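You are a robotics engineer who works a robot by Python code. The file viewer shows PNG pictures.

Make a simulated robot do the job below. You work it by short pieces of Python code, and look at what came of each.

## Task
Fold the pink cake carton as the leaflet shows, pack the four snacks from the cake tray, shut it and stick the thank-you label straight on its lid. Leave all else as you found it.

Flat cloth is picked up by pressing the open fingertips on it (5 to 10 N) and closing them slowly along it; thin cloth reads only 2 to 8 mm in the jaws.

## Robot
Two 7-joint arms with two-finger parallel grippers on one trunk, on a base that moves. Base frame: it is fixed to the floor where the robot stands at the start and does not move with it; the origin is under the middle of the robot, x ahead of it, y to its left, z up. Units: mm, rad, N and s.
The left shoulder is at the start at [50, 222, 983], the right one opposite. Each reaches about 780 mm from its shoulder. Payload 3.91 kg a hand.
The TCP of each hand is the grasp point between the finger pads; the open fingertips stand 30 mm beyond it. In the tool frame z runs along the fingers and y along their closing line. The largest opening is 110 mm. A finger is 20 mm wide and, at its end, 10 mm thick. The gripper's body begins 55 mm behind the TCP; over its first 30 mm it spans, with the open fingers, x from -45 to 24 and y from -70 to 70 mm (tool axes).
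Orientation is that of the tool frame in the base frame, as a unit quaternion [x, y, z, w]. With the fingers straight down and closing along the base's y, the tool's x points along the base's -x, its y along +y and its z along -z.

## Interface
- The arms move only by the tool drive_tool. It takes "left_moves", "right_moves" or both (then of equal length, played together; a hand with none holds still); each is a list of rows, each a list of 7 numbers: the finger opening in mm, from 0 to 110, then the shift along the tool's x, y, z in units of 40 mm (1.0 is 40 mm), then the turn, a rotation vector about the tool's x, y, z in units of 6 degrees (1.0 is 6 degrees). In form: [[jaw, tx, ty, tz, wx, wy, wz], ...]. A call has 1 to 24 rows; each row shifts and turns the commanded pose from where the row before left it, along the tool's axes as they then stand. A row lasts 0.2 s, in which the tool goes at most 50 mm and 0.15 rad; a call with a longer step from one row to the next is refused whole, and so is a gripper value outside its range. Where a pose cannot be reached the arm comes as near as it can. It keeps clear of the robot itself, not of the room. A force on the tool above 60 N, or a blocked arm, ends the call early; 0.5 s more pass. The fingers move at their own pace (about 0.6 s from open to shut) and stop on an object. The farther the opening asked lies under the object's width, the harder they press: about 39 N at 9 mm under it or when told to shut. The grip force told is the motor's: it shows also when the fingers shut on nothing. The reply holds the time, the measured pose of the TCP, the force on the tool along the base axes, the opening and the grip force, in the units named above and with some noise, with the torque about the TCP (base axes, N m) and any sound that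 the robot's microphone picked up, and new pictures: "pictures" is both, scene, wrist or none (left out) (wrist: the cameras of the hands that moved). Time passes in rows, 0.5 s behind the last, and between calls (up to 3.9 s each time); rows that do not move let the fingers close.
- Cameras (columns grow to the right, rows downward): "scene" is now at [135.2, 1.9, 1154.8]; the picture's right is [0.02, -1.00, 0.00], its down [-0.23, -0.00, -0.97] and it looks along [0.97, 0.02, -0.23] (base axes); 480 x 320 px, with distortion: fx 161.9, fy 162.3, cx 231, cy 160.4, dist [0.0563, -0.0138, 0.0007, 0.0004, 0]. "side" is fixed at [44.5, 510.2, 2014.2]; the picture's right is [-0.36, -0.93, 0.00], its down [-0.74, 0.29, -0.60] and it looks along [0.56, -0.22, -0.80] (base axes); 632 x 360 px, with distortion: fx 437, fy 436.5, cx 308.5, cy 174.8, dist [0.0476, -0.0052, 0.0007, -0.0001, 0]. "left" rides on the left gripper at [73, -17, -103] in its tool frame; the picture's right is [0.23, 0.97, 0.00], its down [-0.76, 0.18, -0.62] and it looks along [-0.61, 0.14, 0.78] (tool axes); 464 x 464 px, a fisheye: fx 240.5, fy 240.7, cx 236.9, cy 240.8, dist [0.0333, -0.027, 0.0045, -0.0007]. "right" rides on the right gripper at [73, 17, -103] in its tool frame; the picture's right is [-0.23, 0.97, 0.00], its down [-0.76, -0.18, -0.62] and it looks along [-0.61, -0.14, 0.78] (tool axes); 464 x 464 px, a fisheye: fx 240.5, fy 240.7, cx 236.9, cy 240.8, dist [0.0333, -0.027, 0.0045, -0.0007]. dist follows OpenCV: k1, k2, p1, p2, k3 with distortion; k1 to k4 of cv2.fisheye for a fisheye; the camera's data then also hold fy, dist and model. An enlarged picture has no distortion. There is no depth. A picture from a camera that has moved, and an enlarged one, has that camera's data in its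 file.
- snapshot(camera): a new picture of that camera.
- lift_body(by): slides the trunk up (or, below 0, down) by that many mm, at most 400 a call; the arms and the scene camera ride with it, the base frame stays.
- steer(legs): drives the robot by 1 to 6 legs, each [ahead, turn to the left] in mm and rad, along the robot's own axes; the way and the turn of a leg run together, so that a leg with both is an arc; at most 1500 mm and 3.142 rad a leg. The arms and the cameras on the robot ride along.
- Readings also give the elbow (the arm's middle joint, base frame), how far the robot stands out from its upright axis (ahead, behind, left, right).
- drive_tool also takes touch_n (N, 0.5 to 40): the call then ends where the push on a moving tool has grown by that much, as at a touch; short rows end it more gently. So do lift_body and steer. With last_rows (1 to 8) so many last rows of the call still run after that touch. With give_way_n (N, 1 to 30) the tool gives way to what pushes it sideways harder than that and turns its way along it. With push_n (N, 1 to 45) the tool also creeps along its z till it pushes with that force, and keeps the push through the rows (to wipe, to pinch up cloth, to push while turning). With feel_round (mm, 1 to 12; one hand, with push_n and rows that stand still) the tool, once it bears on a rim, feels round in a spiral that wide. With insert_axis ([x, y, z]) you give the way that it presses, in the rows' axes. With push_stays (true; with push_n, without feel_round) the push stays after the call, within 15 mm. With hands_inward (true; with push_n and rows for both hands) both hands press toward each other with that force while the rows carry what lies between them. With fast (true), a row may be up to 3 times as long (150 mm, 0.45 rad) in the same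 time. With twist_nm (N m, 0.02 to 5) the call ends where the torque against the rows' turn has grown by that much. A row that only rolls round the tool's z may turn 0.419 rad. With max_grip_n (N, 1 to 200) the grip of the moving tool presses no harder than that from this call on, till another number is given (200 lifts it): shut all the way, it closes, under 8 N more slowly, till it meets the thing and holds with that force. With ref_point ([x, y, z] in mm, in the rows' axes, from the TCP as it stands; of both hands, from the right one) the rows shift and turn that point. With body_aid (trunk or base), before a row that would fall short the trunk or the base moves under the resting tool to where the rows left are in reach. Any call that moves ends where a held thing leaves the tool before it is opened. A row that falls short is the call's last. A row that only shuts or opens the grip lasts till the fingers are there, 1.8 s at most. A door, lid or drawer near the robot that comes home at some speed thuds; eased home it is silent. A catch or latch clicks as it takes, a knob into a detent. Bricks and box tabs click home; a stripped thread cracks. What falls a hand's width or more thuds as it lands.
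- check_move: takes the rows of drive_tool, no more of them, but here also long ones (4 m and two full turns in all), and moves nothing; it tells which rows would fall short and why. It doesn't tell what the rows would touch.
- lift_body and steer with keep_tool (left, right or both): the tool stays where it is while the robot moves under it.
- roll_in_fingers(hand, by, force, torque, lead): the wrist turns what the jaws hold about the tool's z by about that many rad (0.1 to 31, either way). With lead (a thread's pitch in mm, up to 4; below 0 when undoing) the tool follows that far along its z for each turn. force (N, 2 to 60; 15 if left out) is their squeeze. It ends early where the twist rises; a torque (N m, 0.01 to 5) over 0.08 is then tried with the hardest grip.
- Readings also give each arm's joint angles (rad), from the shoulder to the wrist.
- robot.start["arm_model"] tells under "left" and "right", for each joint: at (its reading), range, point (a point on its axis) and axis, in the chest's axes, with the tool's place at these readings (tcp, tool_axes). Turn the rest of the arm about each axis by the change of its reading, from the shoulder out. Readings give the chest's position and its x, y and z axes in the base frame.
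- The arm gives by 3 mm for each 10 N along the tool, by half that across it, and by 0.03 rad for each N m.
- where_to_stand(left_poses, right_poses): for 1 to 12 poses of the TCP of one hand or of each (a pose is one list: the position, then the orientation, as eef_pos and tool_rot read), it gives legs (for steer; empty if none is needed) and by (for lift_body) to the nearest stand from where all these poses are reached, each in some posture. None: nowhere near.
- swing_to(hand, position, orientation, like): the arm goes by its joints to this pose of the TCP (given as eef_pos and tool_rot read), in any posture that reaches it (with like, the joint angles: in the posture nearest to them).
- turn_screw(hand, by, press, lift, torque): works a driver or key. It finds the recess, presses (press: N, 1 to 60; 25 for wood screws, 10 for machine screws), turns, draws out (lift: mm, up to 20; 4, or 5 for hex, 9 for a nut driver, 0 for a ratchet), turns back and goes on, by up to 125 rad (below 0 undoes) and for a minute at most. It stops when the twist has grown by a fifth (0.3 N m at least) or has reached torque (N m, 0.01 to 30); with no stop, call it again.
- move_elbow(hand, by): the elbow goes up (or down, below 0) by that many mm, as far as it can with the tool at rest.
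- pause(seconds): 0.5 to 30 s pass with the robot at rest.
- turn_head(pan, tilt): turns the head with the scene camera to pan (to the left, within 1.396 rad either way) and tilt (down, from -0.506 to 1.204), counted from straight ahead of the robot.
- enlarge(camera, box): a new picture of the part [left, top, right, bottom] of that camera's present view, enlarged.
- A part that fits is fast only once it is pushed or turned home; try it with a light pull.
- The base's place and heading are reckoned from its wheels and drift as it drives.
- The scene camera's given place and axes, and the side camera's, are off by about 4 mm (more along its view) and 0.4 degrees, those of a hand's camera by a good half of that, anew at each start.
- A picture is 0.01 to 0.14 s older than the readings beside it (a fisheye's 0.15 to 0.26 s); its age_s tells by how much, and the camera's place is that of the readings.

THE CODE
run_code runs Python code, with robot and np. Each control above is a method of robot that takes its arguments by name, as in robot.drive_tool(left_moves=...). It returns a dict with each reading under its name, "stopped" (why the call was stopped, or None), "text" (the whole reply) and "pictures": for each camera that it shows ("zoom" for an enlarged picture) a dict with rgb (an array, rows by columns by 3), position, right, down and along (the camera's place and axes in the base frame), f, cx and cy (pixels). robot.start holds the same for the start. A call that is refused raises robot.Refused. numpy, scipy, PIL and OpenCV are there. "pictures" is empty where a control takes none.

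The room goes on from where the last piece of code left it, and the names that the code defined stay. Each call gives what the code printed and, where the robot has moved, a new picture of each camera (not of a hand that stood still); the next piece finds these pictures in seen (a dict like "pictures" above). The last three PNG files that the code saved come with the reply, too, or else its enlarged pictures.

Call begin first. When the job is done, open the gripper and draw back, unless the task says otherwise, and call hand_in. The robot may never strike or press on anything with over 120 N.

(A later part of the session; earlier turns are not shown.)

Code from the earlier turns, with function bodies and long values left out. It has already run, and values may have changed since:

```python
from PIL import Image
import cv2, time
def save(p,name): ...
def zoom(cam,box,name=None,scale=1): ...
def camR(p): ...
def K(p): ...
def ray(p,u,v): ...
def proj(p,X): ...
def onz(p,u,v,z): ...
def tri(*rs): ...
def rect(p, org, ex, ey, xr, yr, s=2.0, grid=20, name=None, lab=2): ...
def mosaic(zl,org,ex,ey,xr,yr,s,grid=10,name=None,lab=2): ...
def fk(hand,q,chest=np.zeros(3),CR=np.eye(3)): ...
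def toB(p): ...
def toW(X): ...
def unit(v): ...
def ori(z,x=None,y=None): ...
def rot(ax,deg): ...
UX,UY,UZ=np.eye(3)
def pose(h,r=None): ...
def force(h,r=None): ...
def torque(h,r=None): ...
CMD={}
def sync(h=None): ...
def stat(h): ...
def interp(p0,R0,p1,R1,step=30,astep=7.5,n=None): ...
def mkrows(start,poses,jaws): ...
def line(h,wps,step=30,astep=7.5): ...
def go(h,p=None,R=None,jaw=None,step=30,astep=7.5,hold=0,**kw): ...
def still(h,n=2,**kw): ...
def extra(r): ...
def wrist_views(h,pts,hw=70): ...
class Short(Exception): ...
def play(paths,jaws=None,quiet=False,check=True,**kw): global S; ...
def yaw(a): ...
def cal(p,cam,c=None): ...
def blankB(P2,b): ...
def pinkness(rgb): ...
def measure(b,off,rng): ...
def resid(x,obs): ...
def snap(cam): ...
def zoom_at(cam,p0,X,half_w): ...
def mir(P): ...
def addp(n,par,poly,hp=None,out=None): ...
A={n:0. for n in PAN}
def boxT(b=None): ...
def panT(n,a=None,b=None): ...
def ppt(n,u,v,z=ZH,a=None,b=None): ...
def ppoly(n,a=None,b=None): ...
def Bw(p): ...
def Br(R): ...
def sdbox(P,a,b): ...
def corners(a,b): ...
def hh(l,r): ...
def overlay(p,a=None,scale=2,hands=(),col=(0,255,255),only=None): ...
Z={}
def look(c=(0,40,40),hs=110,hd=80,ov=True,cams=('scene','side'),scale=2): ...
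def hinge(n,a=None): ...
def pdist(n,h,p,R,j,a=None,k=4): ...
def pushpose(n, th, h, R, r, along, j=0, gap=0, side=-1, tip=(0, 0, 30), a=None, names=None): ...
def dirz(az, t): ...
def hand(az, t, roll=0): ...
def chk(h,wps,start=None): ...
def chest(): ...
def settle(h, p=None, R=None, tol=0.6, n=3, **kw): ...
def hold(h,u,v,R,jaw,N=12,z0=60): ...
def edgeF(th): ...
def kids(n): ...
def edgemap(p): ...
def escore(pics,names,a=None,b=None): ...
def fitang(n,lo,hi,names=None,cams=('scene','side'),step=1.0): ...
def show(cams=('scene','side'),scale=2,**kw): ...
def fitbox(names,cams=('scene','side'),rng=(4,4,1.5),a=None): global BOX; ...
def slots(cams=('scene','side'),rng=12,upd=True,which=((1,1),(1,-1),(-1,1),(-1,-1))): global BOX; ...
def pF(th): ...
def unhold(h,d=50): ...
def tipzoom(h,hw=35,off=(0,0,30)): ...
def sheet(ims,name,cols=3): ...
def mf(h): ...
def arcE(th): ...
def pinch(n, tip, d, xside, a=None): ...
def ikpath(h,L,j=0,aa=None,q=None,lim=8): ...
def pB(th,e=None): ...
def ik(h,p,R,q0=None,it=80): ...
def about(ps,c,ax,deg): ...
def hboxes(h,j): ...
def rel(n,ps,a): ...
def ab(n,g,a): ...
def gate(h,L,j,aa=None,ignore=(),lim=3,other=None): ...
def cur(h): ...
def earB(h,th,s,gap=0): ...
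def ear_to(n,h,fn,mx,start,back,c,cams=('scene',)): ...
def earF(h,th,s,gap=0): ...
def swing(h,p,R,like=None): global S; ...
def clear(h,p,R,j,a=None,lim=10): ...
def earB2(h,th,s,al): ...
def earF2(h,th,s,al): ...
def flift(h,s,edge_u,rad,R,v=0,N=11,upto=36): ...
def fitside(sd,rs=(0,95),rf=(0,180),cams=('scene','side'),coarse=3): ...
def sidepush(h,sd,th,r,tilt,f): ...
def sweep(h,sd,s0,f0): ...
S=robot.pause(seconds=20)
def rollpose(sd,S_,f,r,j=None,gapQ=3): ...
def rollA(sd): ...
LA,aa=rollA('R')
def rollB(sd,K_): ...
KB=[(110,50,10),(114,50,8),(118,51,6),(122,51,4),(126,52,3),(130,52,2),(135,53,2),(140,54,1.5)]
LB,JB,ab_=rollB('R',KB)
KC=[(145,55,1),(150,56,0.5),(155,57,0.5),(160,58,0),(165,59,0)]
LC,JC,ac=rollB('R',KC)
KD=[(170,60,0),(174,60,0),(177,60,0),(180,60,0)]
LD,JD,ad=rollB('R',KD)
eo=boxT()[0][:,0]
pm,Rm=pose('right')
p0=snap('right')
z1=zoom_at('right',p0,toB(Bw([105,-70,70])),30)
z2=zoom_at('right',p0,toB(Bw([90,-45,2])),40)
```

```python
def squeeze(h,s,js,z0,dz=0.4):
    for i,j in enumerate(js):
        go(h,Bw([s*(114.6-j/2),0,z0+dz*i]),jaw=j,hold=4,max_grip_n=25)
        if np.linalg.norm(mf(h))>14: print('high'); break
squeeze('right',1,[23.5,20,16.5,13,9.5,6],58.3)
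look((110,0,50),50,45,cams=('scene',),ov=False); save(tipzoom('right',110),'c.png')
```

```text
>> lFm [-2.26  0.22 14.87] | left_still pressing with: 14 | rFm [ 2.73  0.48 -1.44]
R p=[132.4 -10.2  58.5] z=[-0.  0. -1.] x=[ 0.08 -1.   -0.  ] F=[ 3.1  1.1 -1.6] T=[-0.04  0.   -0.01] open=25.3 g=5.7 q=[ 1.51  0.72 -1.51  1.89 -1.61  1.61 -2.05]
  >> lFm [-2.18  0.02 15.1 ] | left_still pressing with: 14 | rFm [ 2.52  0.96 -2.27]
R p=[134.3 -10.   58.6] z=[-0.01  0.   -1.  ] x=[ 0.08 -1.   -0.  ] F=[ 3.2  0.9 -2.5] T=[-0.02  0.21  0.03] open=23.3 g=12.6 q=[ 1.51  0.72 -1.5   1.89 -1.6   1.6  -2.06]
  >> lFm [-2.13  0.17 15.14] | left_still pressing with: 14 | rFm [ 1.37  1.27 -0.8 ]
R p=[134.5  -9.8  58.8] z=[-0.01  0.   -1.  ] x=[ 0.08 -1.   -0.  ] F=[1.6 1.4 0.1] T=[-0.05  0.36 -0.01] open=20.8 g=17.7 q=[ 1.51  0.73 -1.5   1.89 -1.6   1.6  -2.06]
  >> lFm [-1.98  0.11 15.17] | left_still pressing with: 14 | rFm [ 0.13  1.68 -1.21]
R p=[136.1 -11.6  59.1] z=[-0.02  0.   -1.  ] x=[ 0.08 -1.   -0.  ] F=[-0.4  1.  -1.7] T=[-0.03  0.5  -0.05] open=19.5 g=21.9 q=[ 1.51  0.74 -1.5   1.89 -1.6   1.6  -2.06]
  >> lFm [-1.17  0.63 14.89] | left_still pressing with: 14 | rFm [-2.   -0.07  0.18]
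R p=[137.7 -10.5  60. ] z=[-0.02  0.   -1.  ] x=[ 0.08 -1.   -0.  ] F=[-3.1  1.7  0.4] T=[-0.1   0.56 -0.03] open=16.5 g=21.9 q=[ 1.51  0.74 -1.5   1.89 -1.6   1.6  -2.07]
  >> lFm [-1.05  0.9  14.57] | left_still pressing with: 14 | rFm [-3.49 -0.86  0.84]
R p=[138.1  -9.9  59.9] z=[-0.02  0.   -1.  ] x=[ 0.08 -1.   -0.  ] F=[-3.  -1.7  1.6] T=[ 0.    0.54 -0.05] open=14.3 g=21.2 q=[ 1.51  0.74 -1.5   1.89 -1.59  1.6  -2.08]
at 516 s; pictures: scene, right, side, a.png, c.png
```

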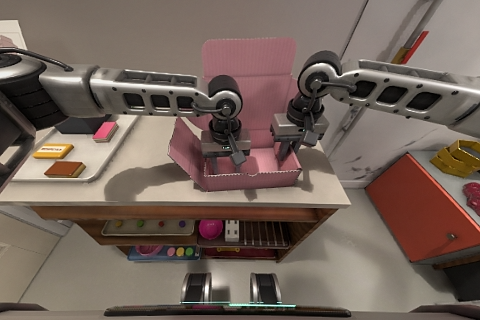

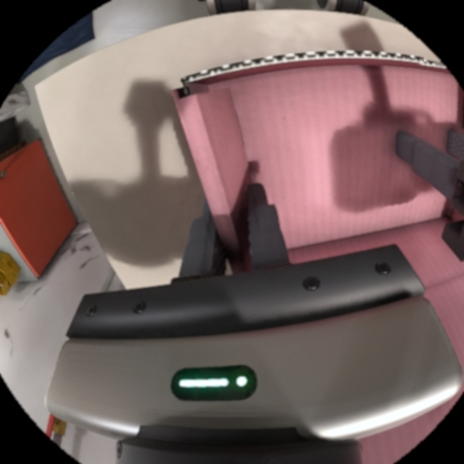

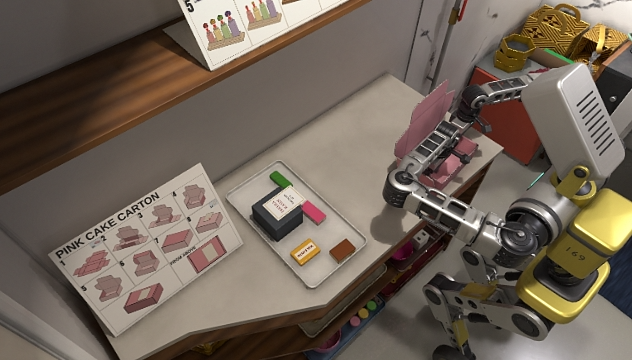

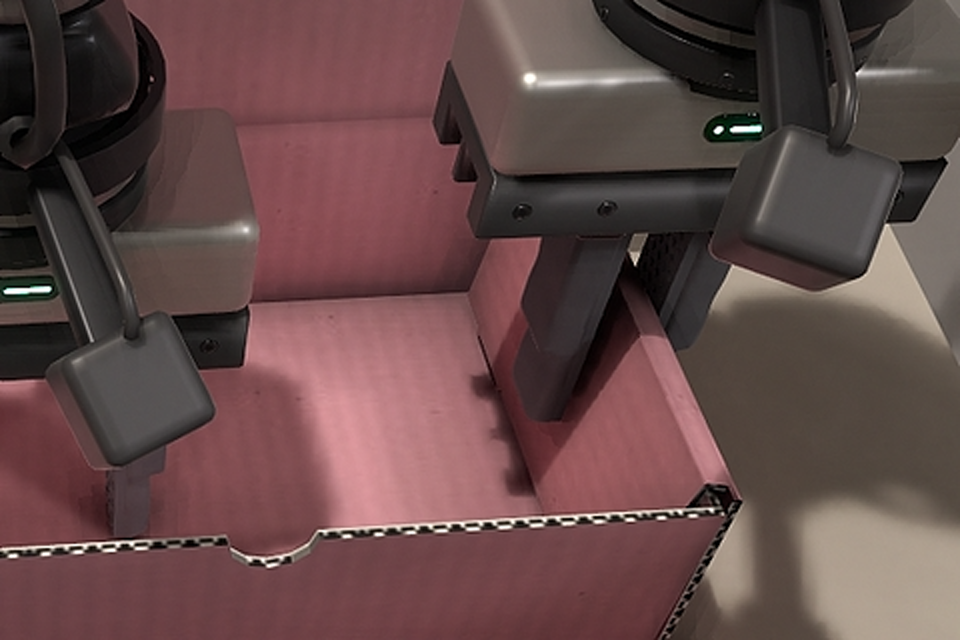

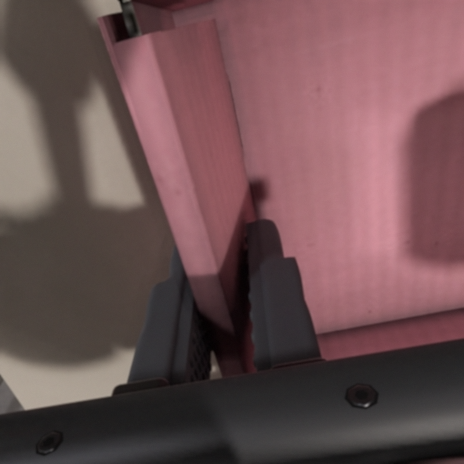

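```python
go('right',Bw([110.8,0,60.3]),jaw=0,hold=6,max_grip_n=32)
still('right',6)
look((110,0,50),50,45,cams=('scene',),ov=False); save(tipzoom('right',110),'c.png')
```

```text
>> lFm [-1.44  0.53 14.79] | left_still pressing with: 14 | rFm [ 2.99 -1.48  2.28]
R p=[141.  -10.9  60.7] z=[ 0.01  0.   -1.  ] x=[ 0.08 -1.   -0.  ] F=[ 3.9 -1.7  2. ] T=[-0.02 -0.02 -0.2 ] open=8.9 g=28.6 q=[ 1.52  0.73 -1.5   1.89 -1.6   1.62 -2.07]
  >> lFm [-1.25  0.99 14.69] | left_still pressing with: 14 | rFm [ 2.83 -1.61  2.12]
R p=[141.3 -10.9  60.7] z=[ 0.  0. -1.] x=[ 0.08 -1.    0.  ] F=[ 3.1 -1.3  2.2] T=[-0.05 -0.1  -0.02] open=8.9 g=28.9 q=[ 1.51  0.74 -1.5   1.89 -1.6   1.62 -2.07]
at 519 s; pictures: scene, right, side, a.png, c.png
```

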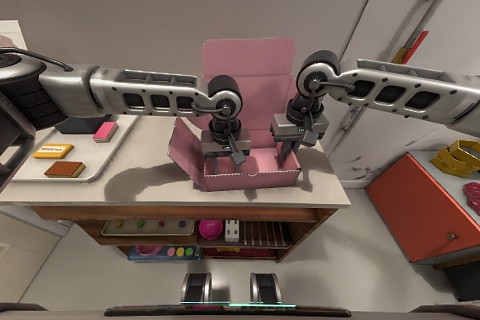

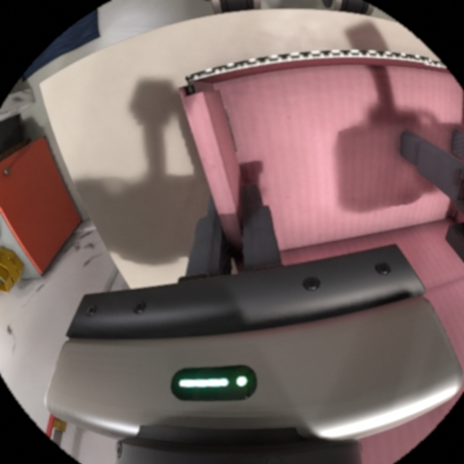

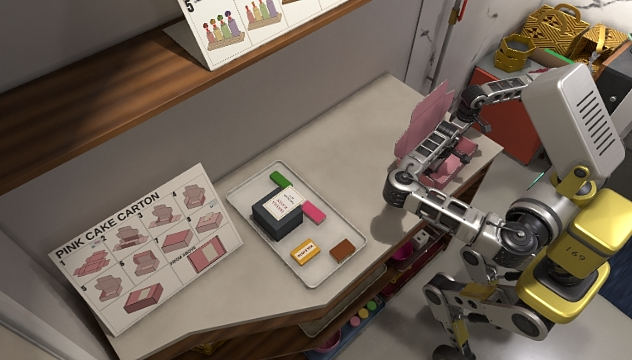

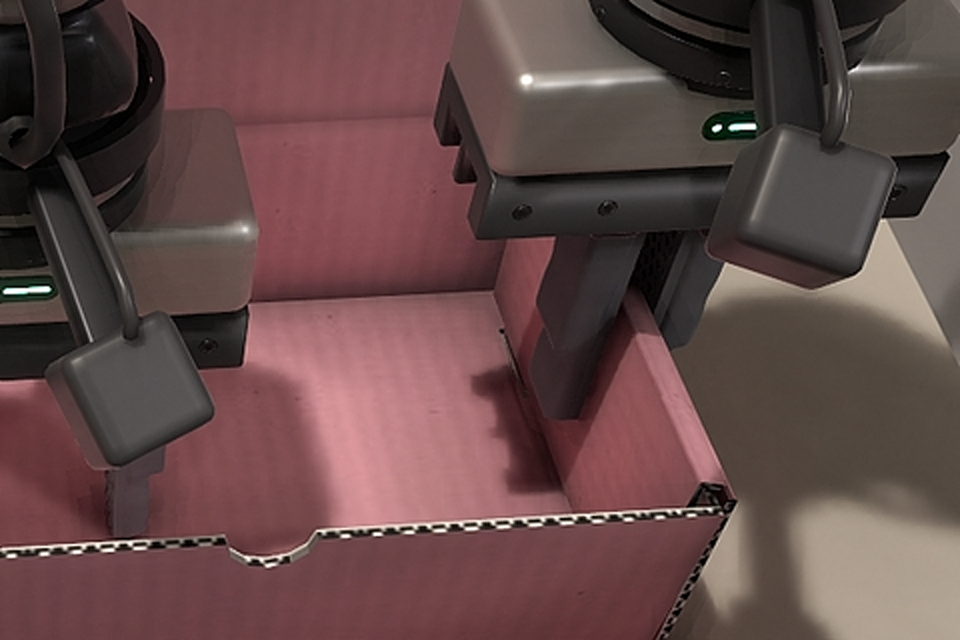

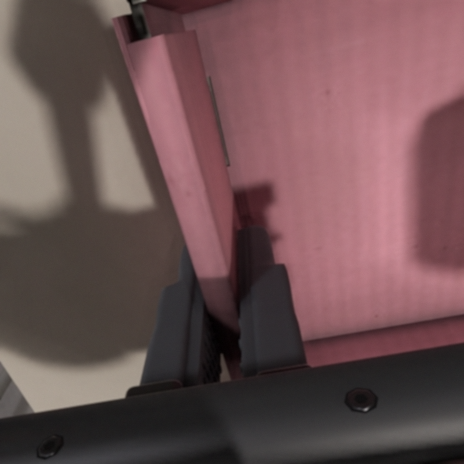

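```python
print(S['text'][-600:])
sync('right')
play({'right':[CMD['right']]*5},{'right':40},max_grip_n=200)
go('right',Bw([85,0,125]))
p0=snap('right'); 
sheet([zoom_at('right',p0,toB(Bw([105,-39,2])),28),zoom_at('right',p0,toB(Bw([105,39,2])),28),zoom_at('right',p0,toB(Bw([108,-40,70])),50)],'c.png')
go('right',Bw([200,-20,170]))
look((90,0,50),50,45,ov=False)
```

```text
[-0.1, -3.3, 2.2]
right_mean force: [-0.51, -3.22, 2.12]
right_ft_torque: [-0.11, 0.01, -0.02]
right_opening: 8.9
right_grip_force: 28.9
right_joint angles: [1.515, 0.738, -1.501, 1.888, -1.6, 1.618, -2.072]
right_elbow: [802.1, -635.9, 1037.6]
right joints allow a turn about the tool's z of: [5.061, -0.873]
trunk travel left (down, up): [-296.0, 186.0]
robot x, y, heading: [392.2, -358.1, 0.362]
stands out: [465.0, 293.0, 347.0, 468.0]
chest position: [391.0, -357.5, 1049.9]
chest axes: [[0.9345, 0.3558, 0.0012], [-0.3558, 0.9345, 0.0001], [-0.0011, -0.0005, 1.0]]
head pan, tilt: [0.0, 0.85]
  >> lFm [-1.12  0.83 14.82] | left_still pressing with: 14 | rFm [ 0.41 -0.26  0.27]
R p=[137.9 -10.2  60.1] z=[ 0.  0. -1.] x=[ 0.08 -1.   -0.  ] F=[ 0.1 -0.   0. ] T=[ 0.01 -0.03 -0.02] open=39.6 g=0.0 q=[ 1.51  0.73 -1.5   1.89 -1.6   1.62 -2.07]
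  >> left_still pressing with: 14
R p=[108.9 -11.7 124.7] z=[ 0.  0. -1.] x=[ 0.08 -1.    0.  ] F=[ 0.4 -0.4  0.4] T=[ 0.01 -0.    0.  ] open=39.6 g=0.0 q=[ 1.64  0.64 -1.44  1.85 -1.47  1.72 -2.  ]
  >> left_still pressing with: 14
R p=[226.3 -23.2 169.3] z=[-0.  0. -1.] x=[ 0.08 -1.   -0.  ] F=[1.1 0.6 0.5] T=[ 0.02 -0.02  0.01] open=39.6 g=0.1 q=[ 1.69  0.97 -1.37  1.91 -1.4   1.83 -2.25]
at 523 s; pictures: scene, right, side, c.png, a.png, b.png
```

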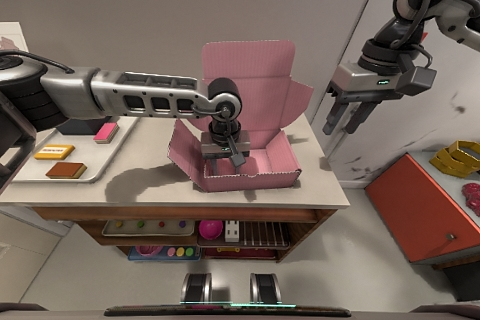

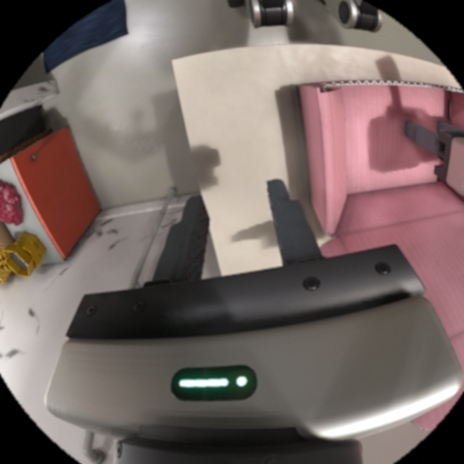

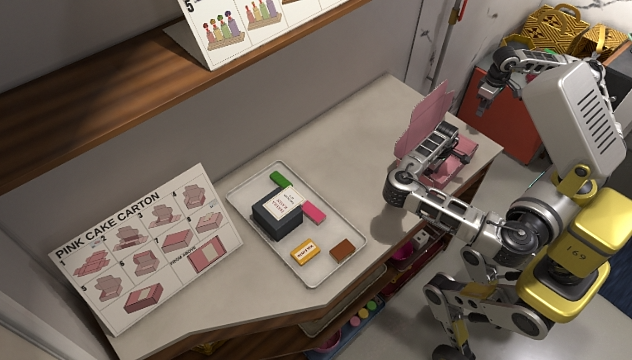

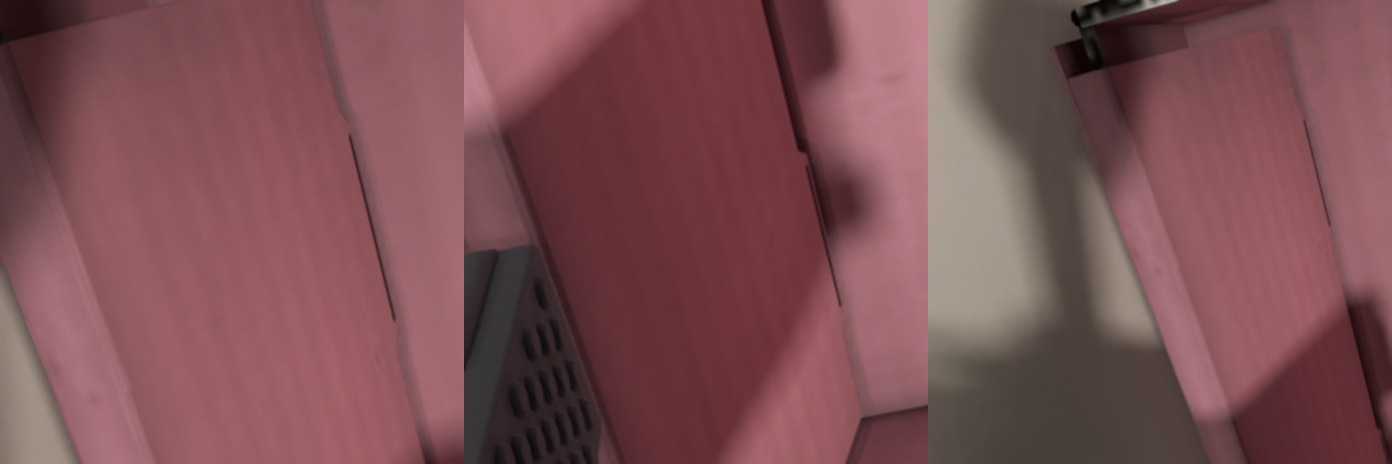

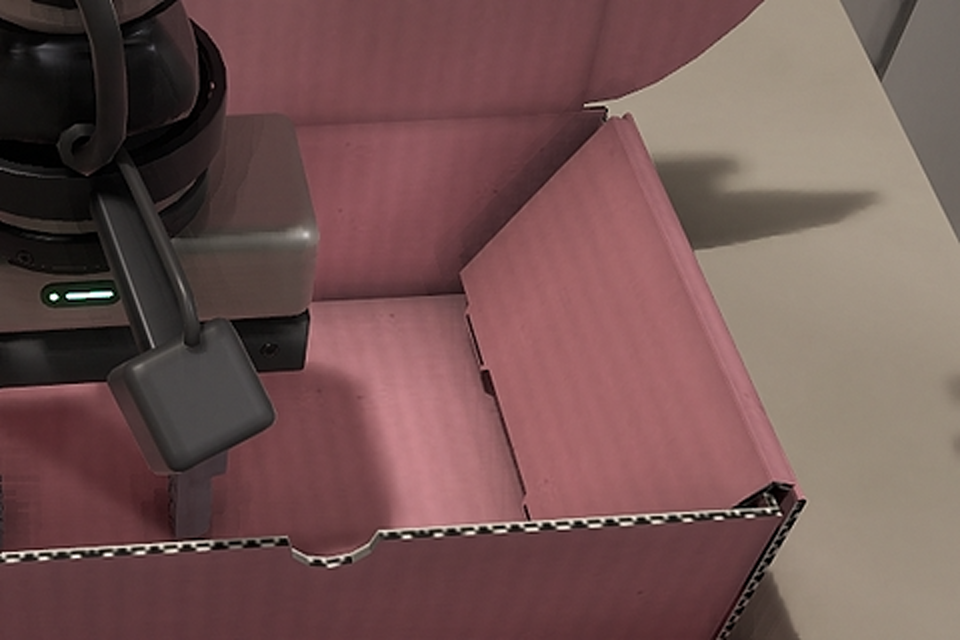

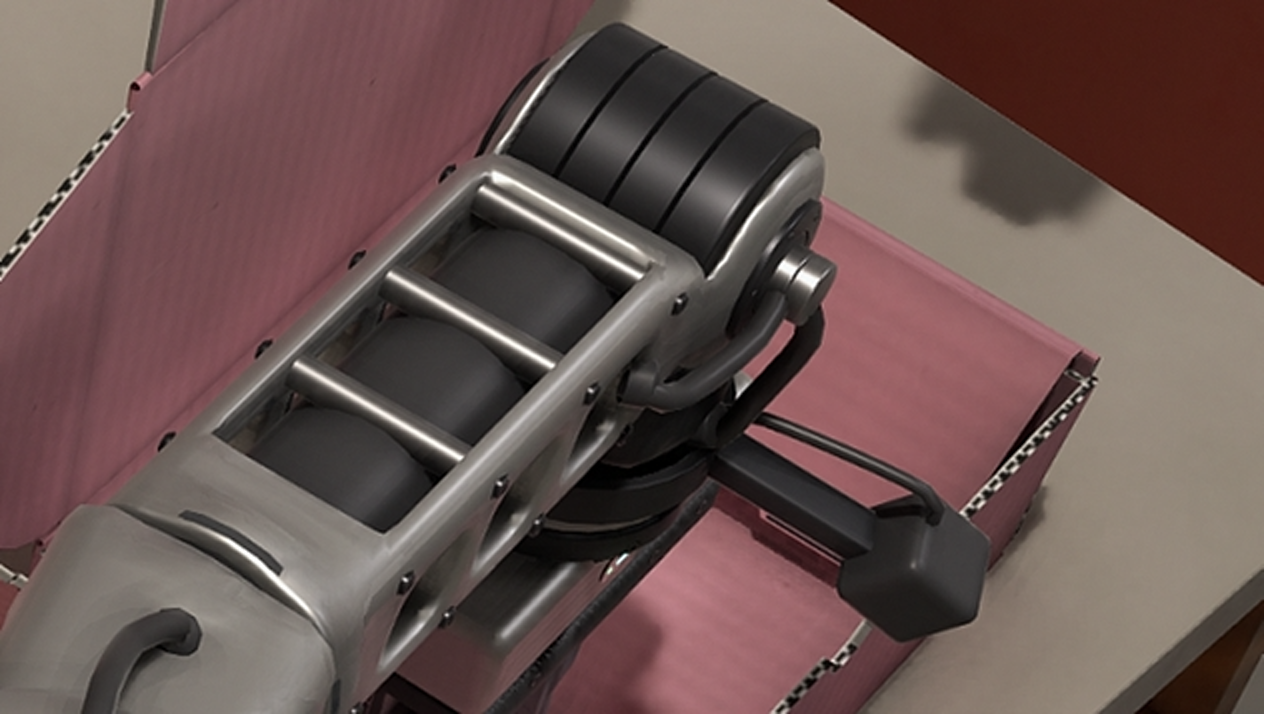

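```python
LOG=[]
_extra=extra
def extra(r): LOG.append(r['text']); _extra(r)
fitside('R',(78,92),(135,160),cams=('scene',),coarse=2)
print(ppt('IR',264.9,0),Bw([0,0,0]))
w=[(Bw([92,0,125]),Br(yaw(0))),(Bw([91,0,49]),Br(yaw(0)))]
L=line('right',w,step=15); ok=gate('right',L,66,lim=1.5,other=cur('left')); assert ok
play({'right':L},{'right':66})
js=[58,52,46,40,35,30,26]
L=[(Bw([114.8+g-j/2,0,49]),Br(yaw(0))) for j,g in zip(js,[5,3,2,1,0,0,0])]
play({'right':L+[L[-1]]*2},{'right':js},max_grip_n=25)
squeeze('right',1,[22,18.5,15,12,9],49.2,0.3)
save(tipzoom('right',110),'c.png')
```

```text
side R [  0.36  85.   151.  ]
[100.67 -14.05  16.83] [ 27.85 -20.11   0.  ]
clear {'hand': (33.5, 'bar', 'bar', 13), 'SR': (3.5, 'fin-', 13), 'TR': (3.5, 'fin-', 13), 'IR': (9.7, 'fin-', 13), 'eBR': (11.0, 'fin-', 13)}
  >> left_still pressing with: 14
R p=[115.5 -12.3  48.4] z=[-0.  0. -1.] x=[ 0.08 -1.   -0.  ] F=[ 0.1 -1.1  0.1] T=[ 0.01 -0.04 -0.01] open=65.7 g=0.0 q=[ 1.5   0.67 -1.53  1.88 -1.62  1.58 -2.02]
  >> lFm [-2.5  -0.69 14.09] | left_still pressing with: 14 | rFm [3.29 0.81 0.04]
R p=[125.5 -11.3  48.1] z=[-0.    0.01 -1.  ] x=[ 0.08 -1.   -0.01] F=[0.9 2.2 0.3] T=[ 0.04 -0.05  0.  ] open=23.7 g=1.4 q=[ 1.5   0.7  -1.53  1.89 -1.62  1.58 -2.04]
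  >> lFm [-2.35 -0.53 13.57] | left_still pressing with: 14 | rFm [ 0.77 -0.31 -0.68]
R p=[127.3 -10.6  49.4] z=[-0.    0.01 -1.  ] x=[ 0.08 -1.   -0.01] F=[ 0.3 -1.2 -0.4] T=[-0.    0.02 -0.01] open=22.2 g=0.5 q=[ 1.5   0.7  -1.53  1.89 -1.62  1.58 -2.04]
  >> lFm [-1.92 -0.32 13.52] | left_still pressing with: 14 | rFm [-0.42 -1.77  0.1 ]
R p=[129.8  -9.1  49.6] z=[-0. -0. -1.] x=[ 0.08 -1.    0.  ] F=[-0.4 -1.8 -0.2] T=[-0.03  0.16  0.01] open=19.0 g=3.2 q=[ 1.5   0.71 -1.53  1.88 -1.62  1.58 -2.05]
  >> lFm [-1.59 -0.49 13.8 ] | left_still pressing with: 14 | rFm [-2.34  1.    1.34]
R p=[132.1 -11.6  49.3] z=[-0.01 -0.   -1.  ] x=[ 0.08 -1.    0.  ] F=[-2.4  1.   1.5] T=[-0.03  0.2  -0.02] open=16.3 g=5.9 q=[ 1.5   0.72 -1.52  1.88 -1.61  1.58 -2.06]
  >> lFm [-1.76 -0.29 13.56] | left_still pressing with: 14 | rFm [-1.92 -0.71  2.19]
R p=[131.8 -10.6  50. ] z=[-0.01  0.   -1.  ] x=[ 0.08 -1.   -0.  ] F=[-2.5 -1.1  2.3] T=[ 0.01  0.21 -0.01] open=13.5 g=7.0 q=[ 1.5   0.72 -1.52  1.88 -1.62  1.58 -2.06]
  >> lFm [-1.9  -0.47 13.53] | left_still pressing with: 14 | rFm [-1.88 -1.62  2.2 ]
R p=[133.7  -9.7  50. ] z=[-0.  0. -1.] x=[ 0.08 -1.   -0.  ] F=[-3.3 -0.7  1.8] T=[-0.03  0.13 -0.03] open=9.9 g=6.2 q=[ 1.5   0.72 -1.52  1.88 -1.62  1.58 -2.06]
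at 534 s; pictures: scene, right, side, c.png
```

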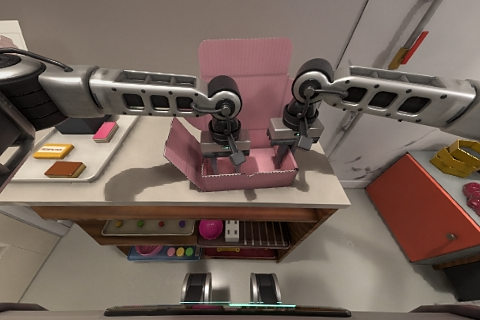

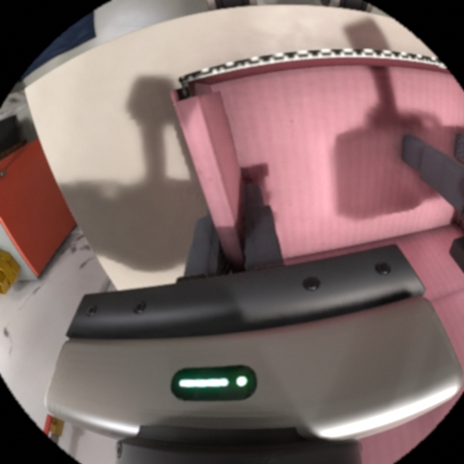

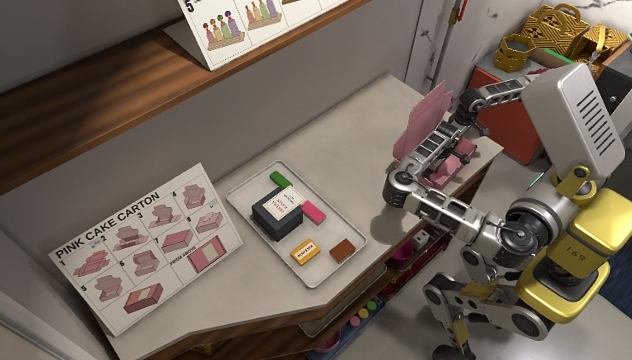

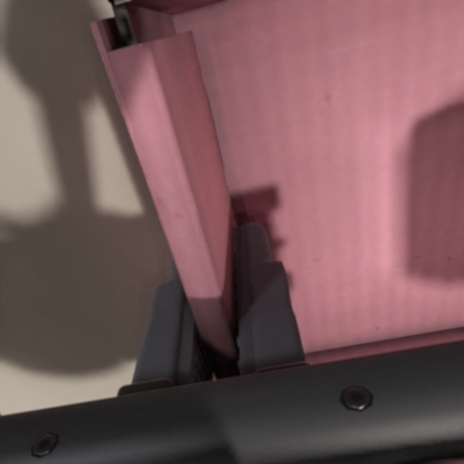

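```python
ims=[]
for d in ([1.5,0],[1.5,0],[0.5,-1.5],[0,-1.5]):
    go('right',CMD['right'][0]+eo*d[0]+UZ*d[1],hold=3)
    p0=snap('right'); ims.append(zoom_at('right',p0,toB(Bw([108,-50,30])),50))
sheet(ims,'a.png',2)
```

```text
>> lFm [-1.16 -0.5  13.54] | left_still pressing with: 14 | rFm [-4.87  0.92  0.99]
R p=[134.   -9.8  50. ] z=[-0.01  0.   -1.  ] x=[ 0.08 -1.   -0.  ] F=[-4.6  1.2  0.1] T=[-0.03  0.16 -0.04] open=9.9 g=6.1 q=[ 1.5   0.73 -1.52  1.89 -1.62  1.58 -2.06]
  >> lFm [ 0.42 -0.73 13.  ] | left_still pressing with: 14 | rFm [-6.92 -0.89  1.24]
R p=[135.2 -10.8  49.5] z=[-0.01  0.   -1.  ] x=[ 0.09 -1.   -0.  ] F=[-6.1 -0.4  0.6] T=[-0.    0.16 -0.09] open=9.9 g=5.9 q=[ 1.5   0.73 -1.52  1.89 -1.62  1.58 -2.07]
  >> lFm [ 1.11  0.29 13.27] | left_still pressing with: 14 | rFm [-6.59 -1.85  2.91]
R p=[135.2 -10.8  49.4] z=[-0.01  0.   -1.  ] x=[ 0.09 -1.   -0.  ] F=[-7.  -0.5  2.6] T=[-0.02  0.16 -0.06] open=9.8 g=5.7 q=[ 1.5   0.73 -1.52  1.89 -1.62  1.58 -2.07]
  >> lFm [ 1.26  0.19 13.02] | left_still pressing with: 14 | rFm [-6.22 -1.94  5.04]
R p=[135.2 -10.8  49.4] z=[-0.01  0.   -1.  ] x=[ 0.09 -1.   -0.  ] F=[-6.4 -2.5  5.1] T=[-0.05  0.16 -0.03] open=9.8 g=5.0 q=[ 1.5   0.73 -1.52  1.89 -1.62  1.58 -2.07]
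at 538 s; pictures: scene, side, a.png
```

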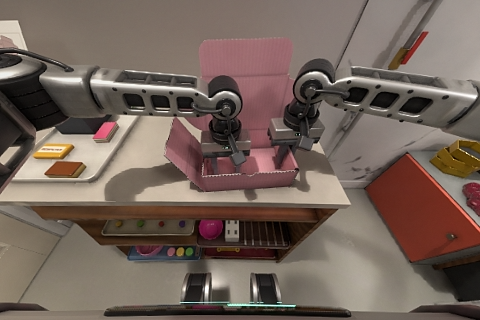

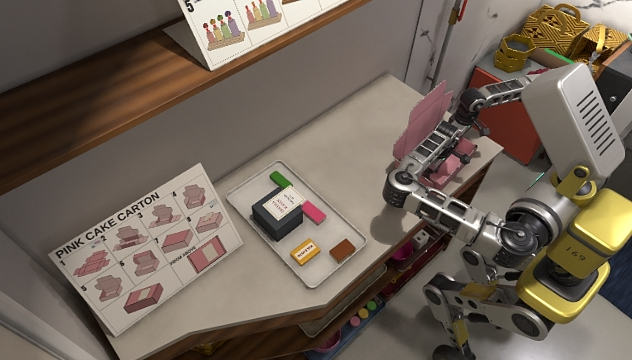

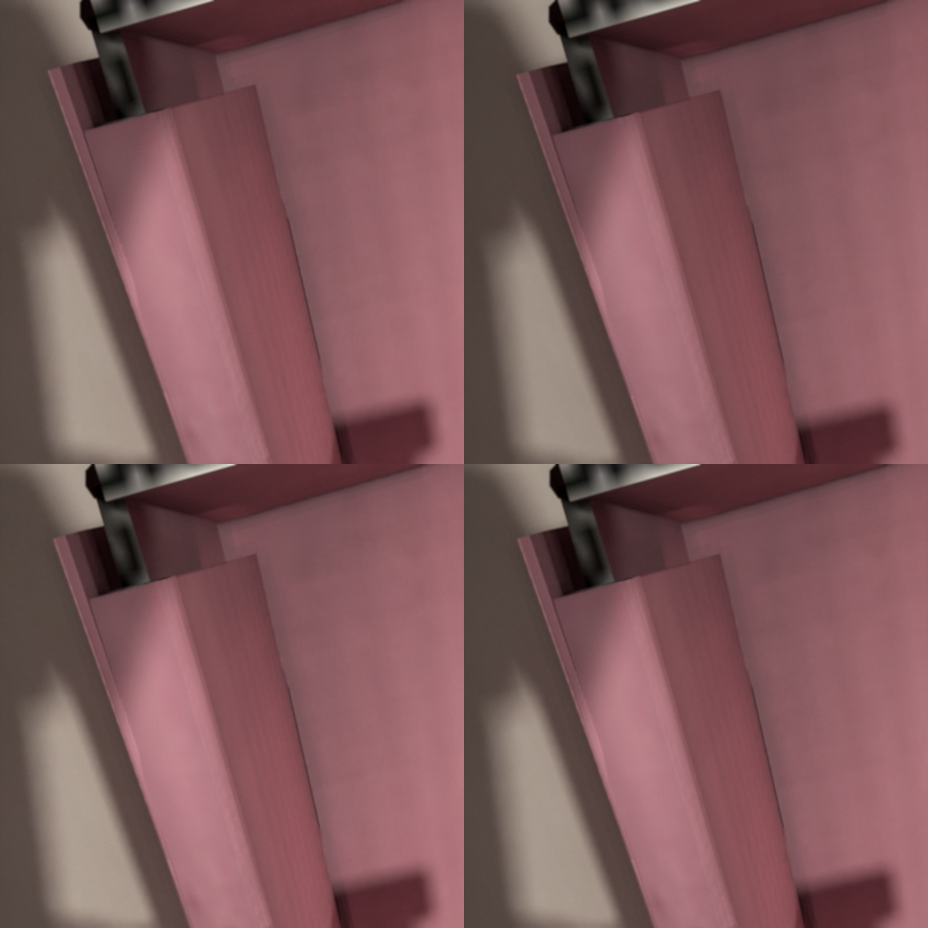

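```python
go('right',CMD['right'][0]-eo*2.0+UZ*3,hold=2)
ims=[]
for g in (12,18):
    play({'right':[CMD['right']]*7},{'right':0},max_grip_n=g)
    p0=snap('right'); ims.append(zoom_at('right',p0,toB(Bw([108,-50,30])),50)); ims.append(zoom_at('scene',snap('scene'),toB(Bw([105,39,5])),20)['rgb'])
    ims[-1]=cv2.resize(ims[-1][:,80:400],(464,464))
sheet(ims,'a.png',2)
```

```text
>> lFm [ 0.39 -0.89 13.13] | left_still pressing with: 14 | rFm [-3.12 -0.94  1.46]
R p=[135.1 -10.8  49.4] z=[-0.01 -0.   -1.  ] x=[ 0.08 -1.    0.  ] F=[-3.5 -1.7  2.5] T=[ 0.    0.15 -0.07] open=9.8 g=5.0 q=[ 1.5   0.73 -1.52  1.89 -1.62  1.58 -2.07]
  >> lFm [ 0.24 -0.74 13.33] | left_still pressing with: 14 | rFm [-3.46 -1.23 -0.15]
R p=[135.4 -10.7  49.4] z=[-0.  0. -1.] x=[ 0.08 -1.   -0.  ] F=[-3.1 -1.7 -0.3] T=[-0.   -0.13 -0.04] open=8.7 g=19.9 q=[ 1.5   0.73 -1.53  1.89 -1.62  1.58 -2.06]
  >> lFm [ 0.15 -0.48 13.26] | left_still pressing with: 14 | rFm [-3.23 -1.17 -0.33]
R p=[135.4 -10.7  49.4] z=[-0.  0. -1.] x=[ 0.08 -1.   -0.  ] F=[-3.4 -1.4 -0.9] T=[ 0.05 -0.12 -0.05] open=8.7 g=20.5 q=[ 1.5   0.73 -1.53  1.89 -1.62  1.58 -2.06]
at 542 s; pictures: scene, side, a.png
```

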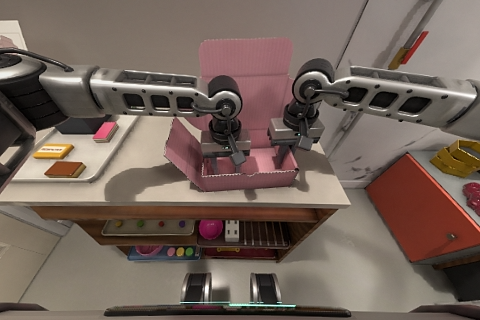

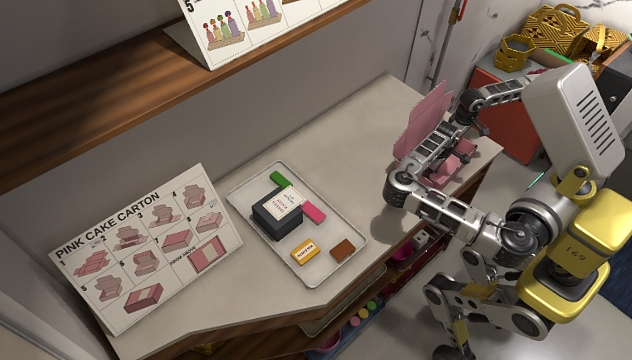

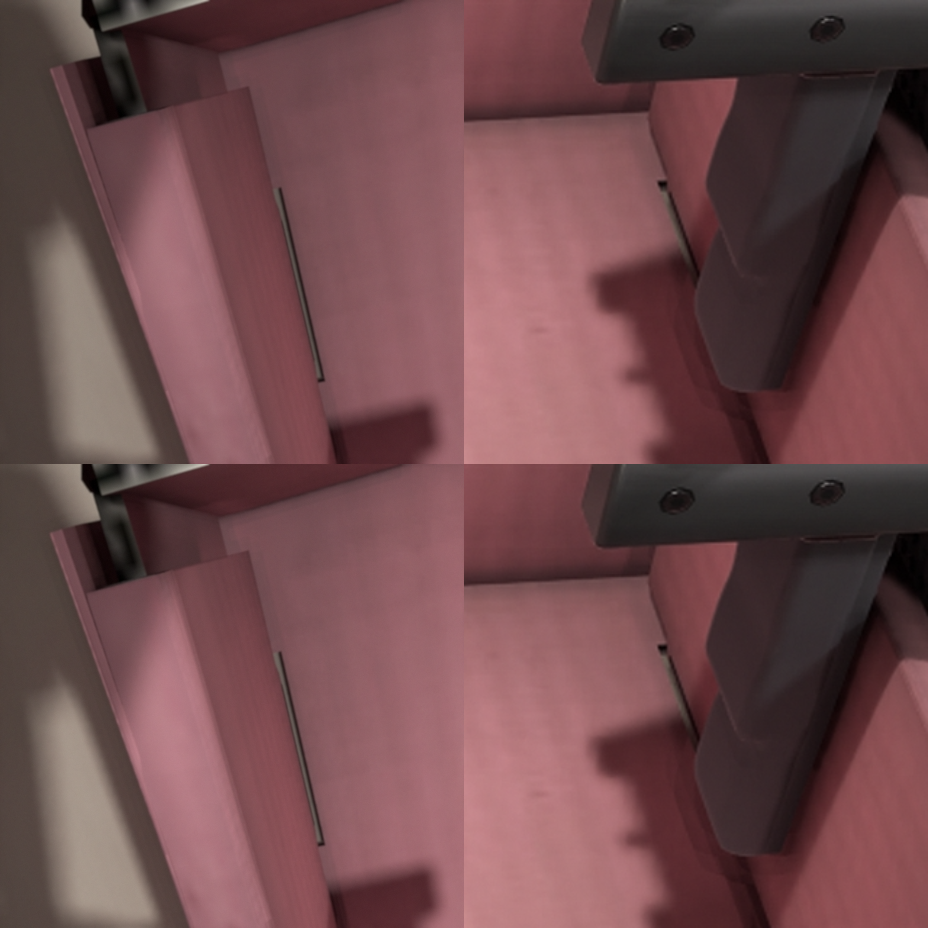

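```python
go('right',CMD['right'][0]-eo*1.2,hold=2)
ims=[]
for i in range(9):
    go('right',CMD['right'][0]-UZ*2,hold=3)
    if i%2==0 or mf('right')[2]>27:
        p0=snap('right'); ims.append(zoom_at('right',p0,toB(Bw([108,-50,30])),50))
    if mf('right')[2]>27 or 'click' in S['text']: break
sheet(ims,'a.png',3)
```

```text
>> lFm [ 0.19 -0.03 13.09] | left_still pressing with: 14 | rFm [-2.09 -1.41  1.92]
R p=[135.4 -10.7  49.4] z=[-0.  0. -1.] x=[ 0.08 -1.   -0.  ] F=[-1.8 -1.4  1.5] T=[ 0.   -0.08 -0.05] open=8.7 g=20.2 q=[ 1.5   0.73 -1.52  1.89 -1.62  1.58 -2.06]
  >> lFm [ 0.4   0.09 12.73] | left_still pressing with: 14 | rFm [-1.02 -2.47  3.85]
R p=[135.4 -10.7  49.4] z=[-0.  0. -1.] x=[ 0.08 -1.   -0.  ] F=[-0.7 -2.9  2.9] T=[-0.06 -0.13 -0.04] open=8.7 g=20.6 q=[ 1.5   0.73 -1.52  1.89 -1.62  1.58 -2.06]
  >> lFm [-0.57 -0.33 14.1 ] | left_still pressing with: 14 | rFm [-0.38 -2.85  7.96]
R p=[135.4 -10.7  49.4] z=[-0.  0. -1.] x=[ 0.08 -1.   -0.  ] F=[-0.3 -2.6  7.5] T=[-0.12 -0.12  0.  ] open=8.7 g=20.3 q=[ 1.5   0.73 -1.52  1.88 -1.62  1.58 -2.07]
  >> lFm [-1.68  0.38 14.85] | left_still pressing with: 14 | rFm [ 0.12 -2.64 12.01]
R p=[135.5 -10.6  49.4] z=[-0.  0. -1.] x=[ 0.08 -1.   -0.  ] F=[ 0.9 -3.  12.4] T=[-0.18 -0.08 -0.04] open=8.7 g=20.3 q=[ 1.5   0.73 -1.52  1.88 -1.62  1.58 -2.07]
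  >> lFm [-1.56  0.9  14.96] | left_still pressing with: 14 | rFm [ 0.97 -3.19 15.73]
R p=[135.5 -10.6  49.4] z=[-0.  0. -1.] x=[ 0.08 -1.   -0.  ] F=[ 1.8 -4.4 17. ] T=[-0.13 -0.14 -0.09] open=8.7 g=19.6 q=[ 1.5   0.73 -1.52  1.88 -1.62  1.58 -2.07]
  >> lFm [-1.15  0.81 14.6 ] | left_still pressing with: 14 | rFm [ 1.65 -2.9  18.97]
R p=[134.3  -9.1  48.5] z=[-0.    0.01 -1.  ] x=[ 0.08 -1.   -0.01] F=[ 0.8 -2.4 19.5] T=[-0.14 -0.09 -0.04] open=9.2 g=21.1 q=[ 1.5   0.73 -1.52  1.89 -1.63  1.58 -2.06]
  >> lFm [-1.08  0.88 14.15] | left_still pressing with: 14 | rFm [ 1.9  -3.08 22.75] | heard: click, click
R p=[135.2 -10.7  49.1] z=[-0.    0.01 -1.  ] x=[ 0.08 -1.   -0.01] F=[ 1.8 -2.5 22.2] T=[-0.07 -0.1  -0.08] open=9.2 g=21.0 q=[ 1.5   0.73 -1.52  1.89 -1.63  1.58 -2.06]
at 548 s; pictures: scene, side, a.png
```

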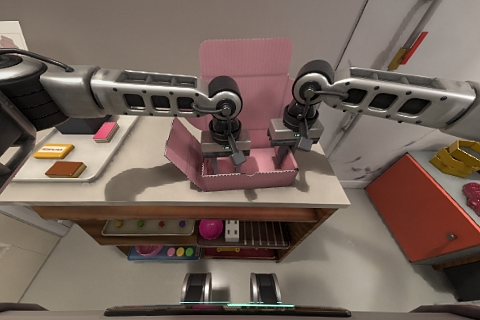

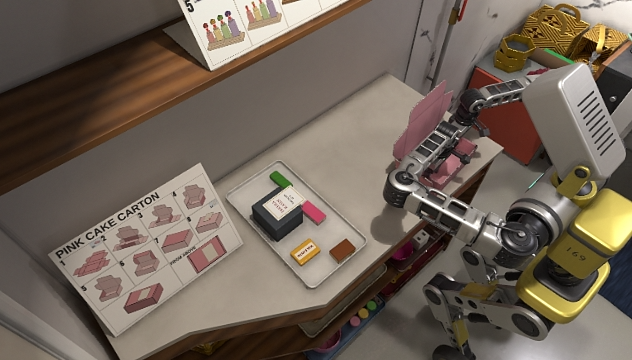

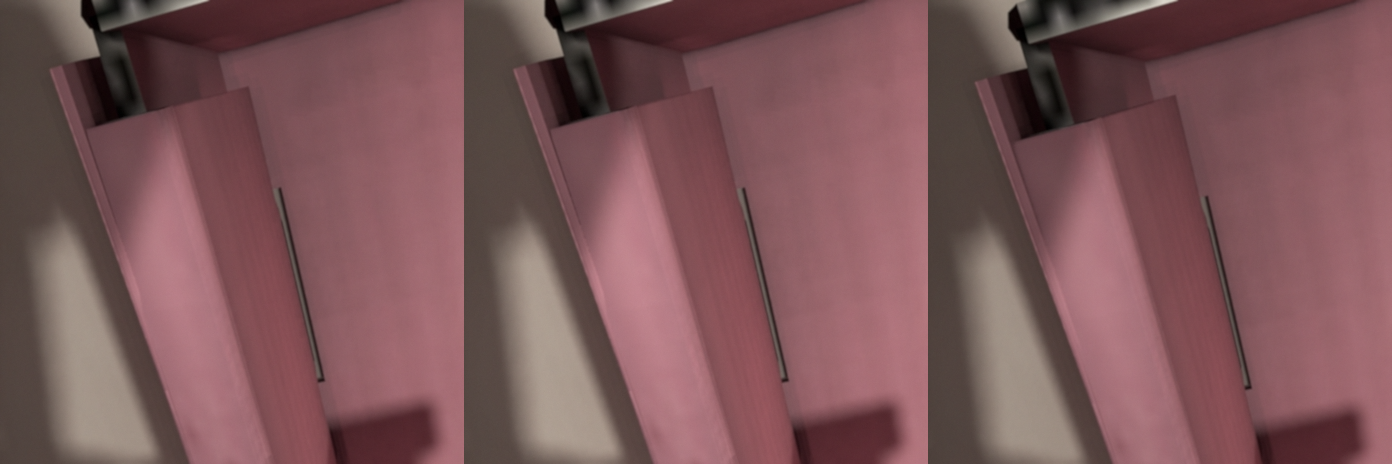

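```python
for i in range(2): go('right',CMD['right'][0]-UZ*2,hold=4)
go('right',CMD['right'][0]+UZ*13,step=4,hold=2)
play({'right':[CMD['right']]*4},{'right':36},max_grip_n=200)
sync('right'); go('right',CMD['right'][0]+UZ*75)
p0=snap('right'); 
sheet([zoom_at('right',p0,toB(Bw([105,-39,2])),40),zoom_at('right',p0,toB(Bw([108,-10,40])),100)],'c.png',2)
go('right',Bw([200,-20,170]))
A.update({'SR':90,'TR':90,'IR':90,'eFR':90,'eBR':90})
look((90,0,50),50,45,ov=False)
```

```text
>> lFm [-1.15  1.4  14.19] | left_still pressing with: 14 | rFm [ 2.16 -3.71 23.17]
R p=[134.3 -10.1  47.8] z=[-0.    0.01 -1.  ] x=[ 0.08 -1.   -0.01] F=[ 2.9 -3.2 23.1] T=[ 0.02 -0.11 -0.03] open=9.3 g=21.2 q=[ 1.49  0.73 -1.53  1.89 -1.64  1.57 -2.06]
  >> lFm [-0.85  1.35 14.08] | left_still pressing with: 14 | rFm [ 2.54 -3.74 23.47]
R p=[135.5  -9.1  44.7] z=[-0.    0.01 -1.  ] x=[ 0.08 -1.   -0.01] F=[ 1.8 -2.8 23.3] T=[ 0.05 -0.15 -0.04] open=9.3 g=21.1 q=[ 1.49  0.73 -1.53  1.89 -1.64  1.57 -2.06]
  >> lFm [ 0.13 -1.36 13.29] | left_still pressing with: 14 | rFm [-1.47  0.82  0.28]
R p=[135.7  -9.9  45.6] z=[-0.    0.01 -1.  ] x=[ 0.08 -1.   -0.01] F=[-1.9  0.5  0.2] T=[ 0.36 -0.17 -0.05] open=9.2 g=20.6 q=[ 1.5   0.73 -1.53  1.89 -1.64  1.58 -2.06]
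  >> lFm [ 0.38 -1.05 13.31] | left_still pressing with: 14 | rFm [-0.11 -0.02 -0.67]
R p=[134.1 -10.2  47. ] z=[-0.    0.01 -1.  ] x=[ 0.08 -1.   -0.01] F=[-1.1  0.2  1. ] T=[ 0.02 -0.01 -0.01] open=36.3 g=0.0 q=[ 1.5   0.72 -1.53  1.89 -1.63  1.58 -2.06]
  >> left_still pressing with: 14
R p=[135.5 -10.  122.5] z=[-0.    0.01 -1.  ] x=[ 0.08 -1.   -0.01] F=[-0.2 -0.9 -0.3] T=[ 0.01 -0.    0.  ] open=36.3 g=0.0 q=[ 1.62  0.71 -1.43  1.86 -1.49  1.72 -2.06]
  >> left_still pressing with: 14
R p=[229.2 -22.9 169.3] z=[-0.    0.01 -1.  ] x=[ 0.08 -1.   -0.01] F=[-0.7 -0.5  0.1] T=[-0.01 -0.01 -0.01] open=36.3 g=0.0 q=[ 1.69  0.98 -1.36  1.91 -1.41  1.83 -2.26]
at 556 s; pictures: scene, right, side, c.png, a.png, b.png
```

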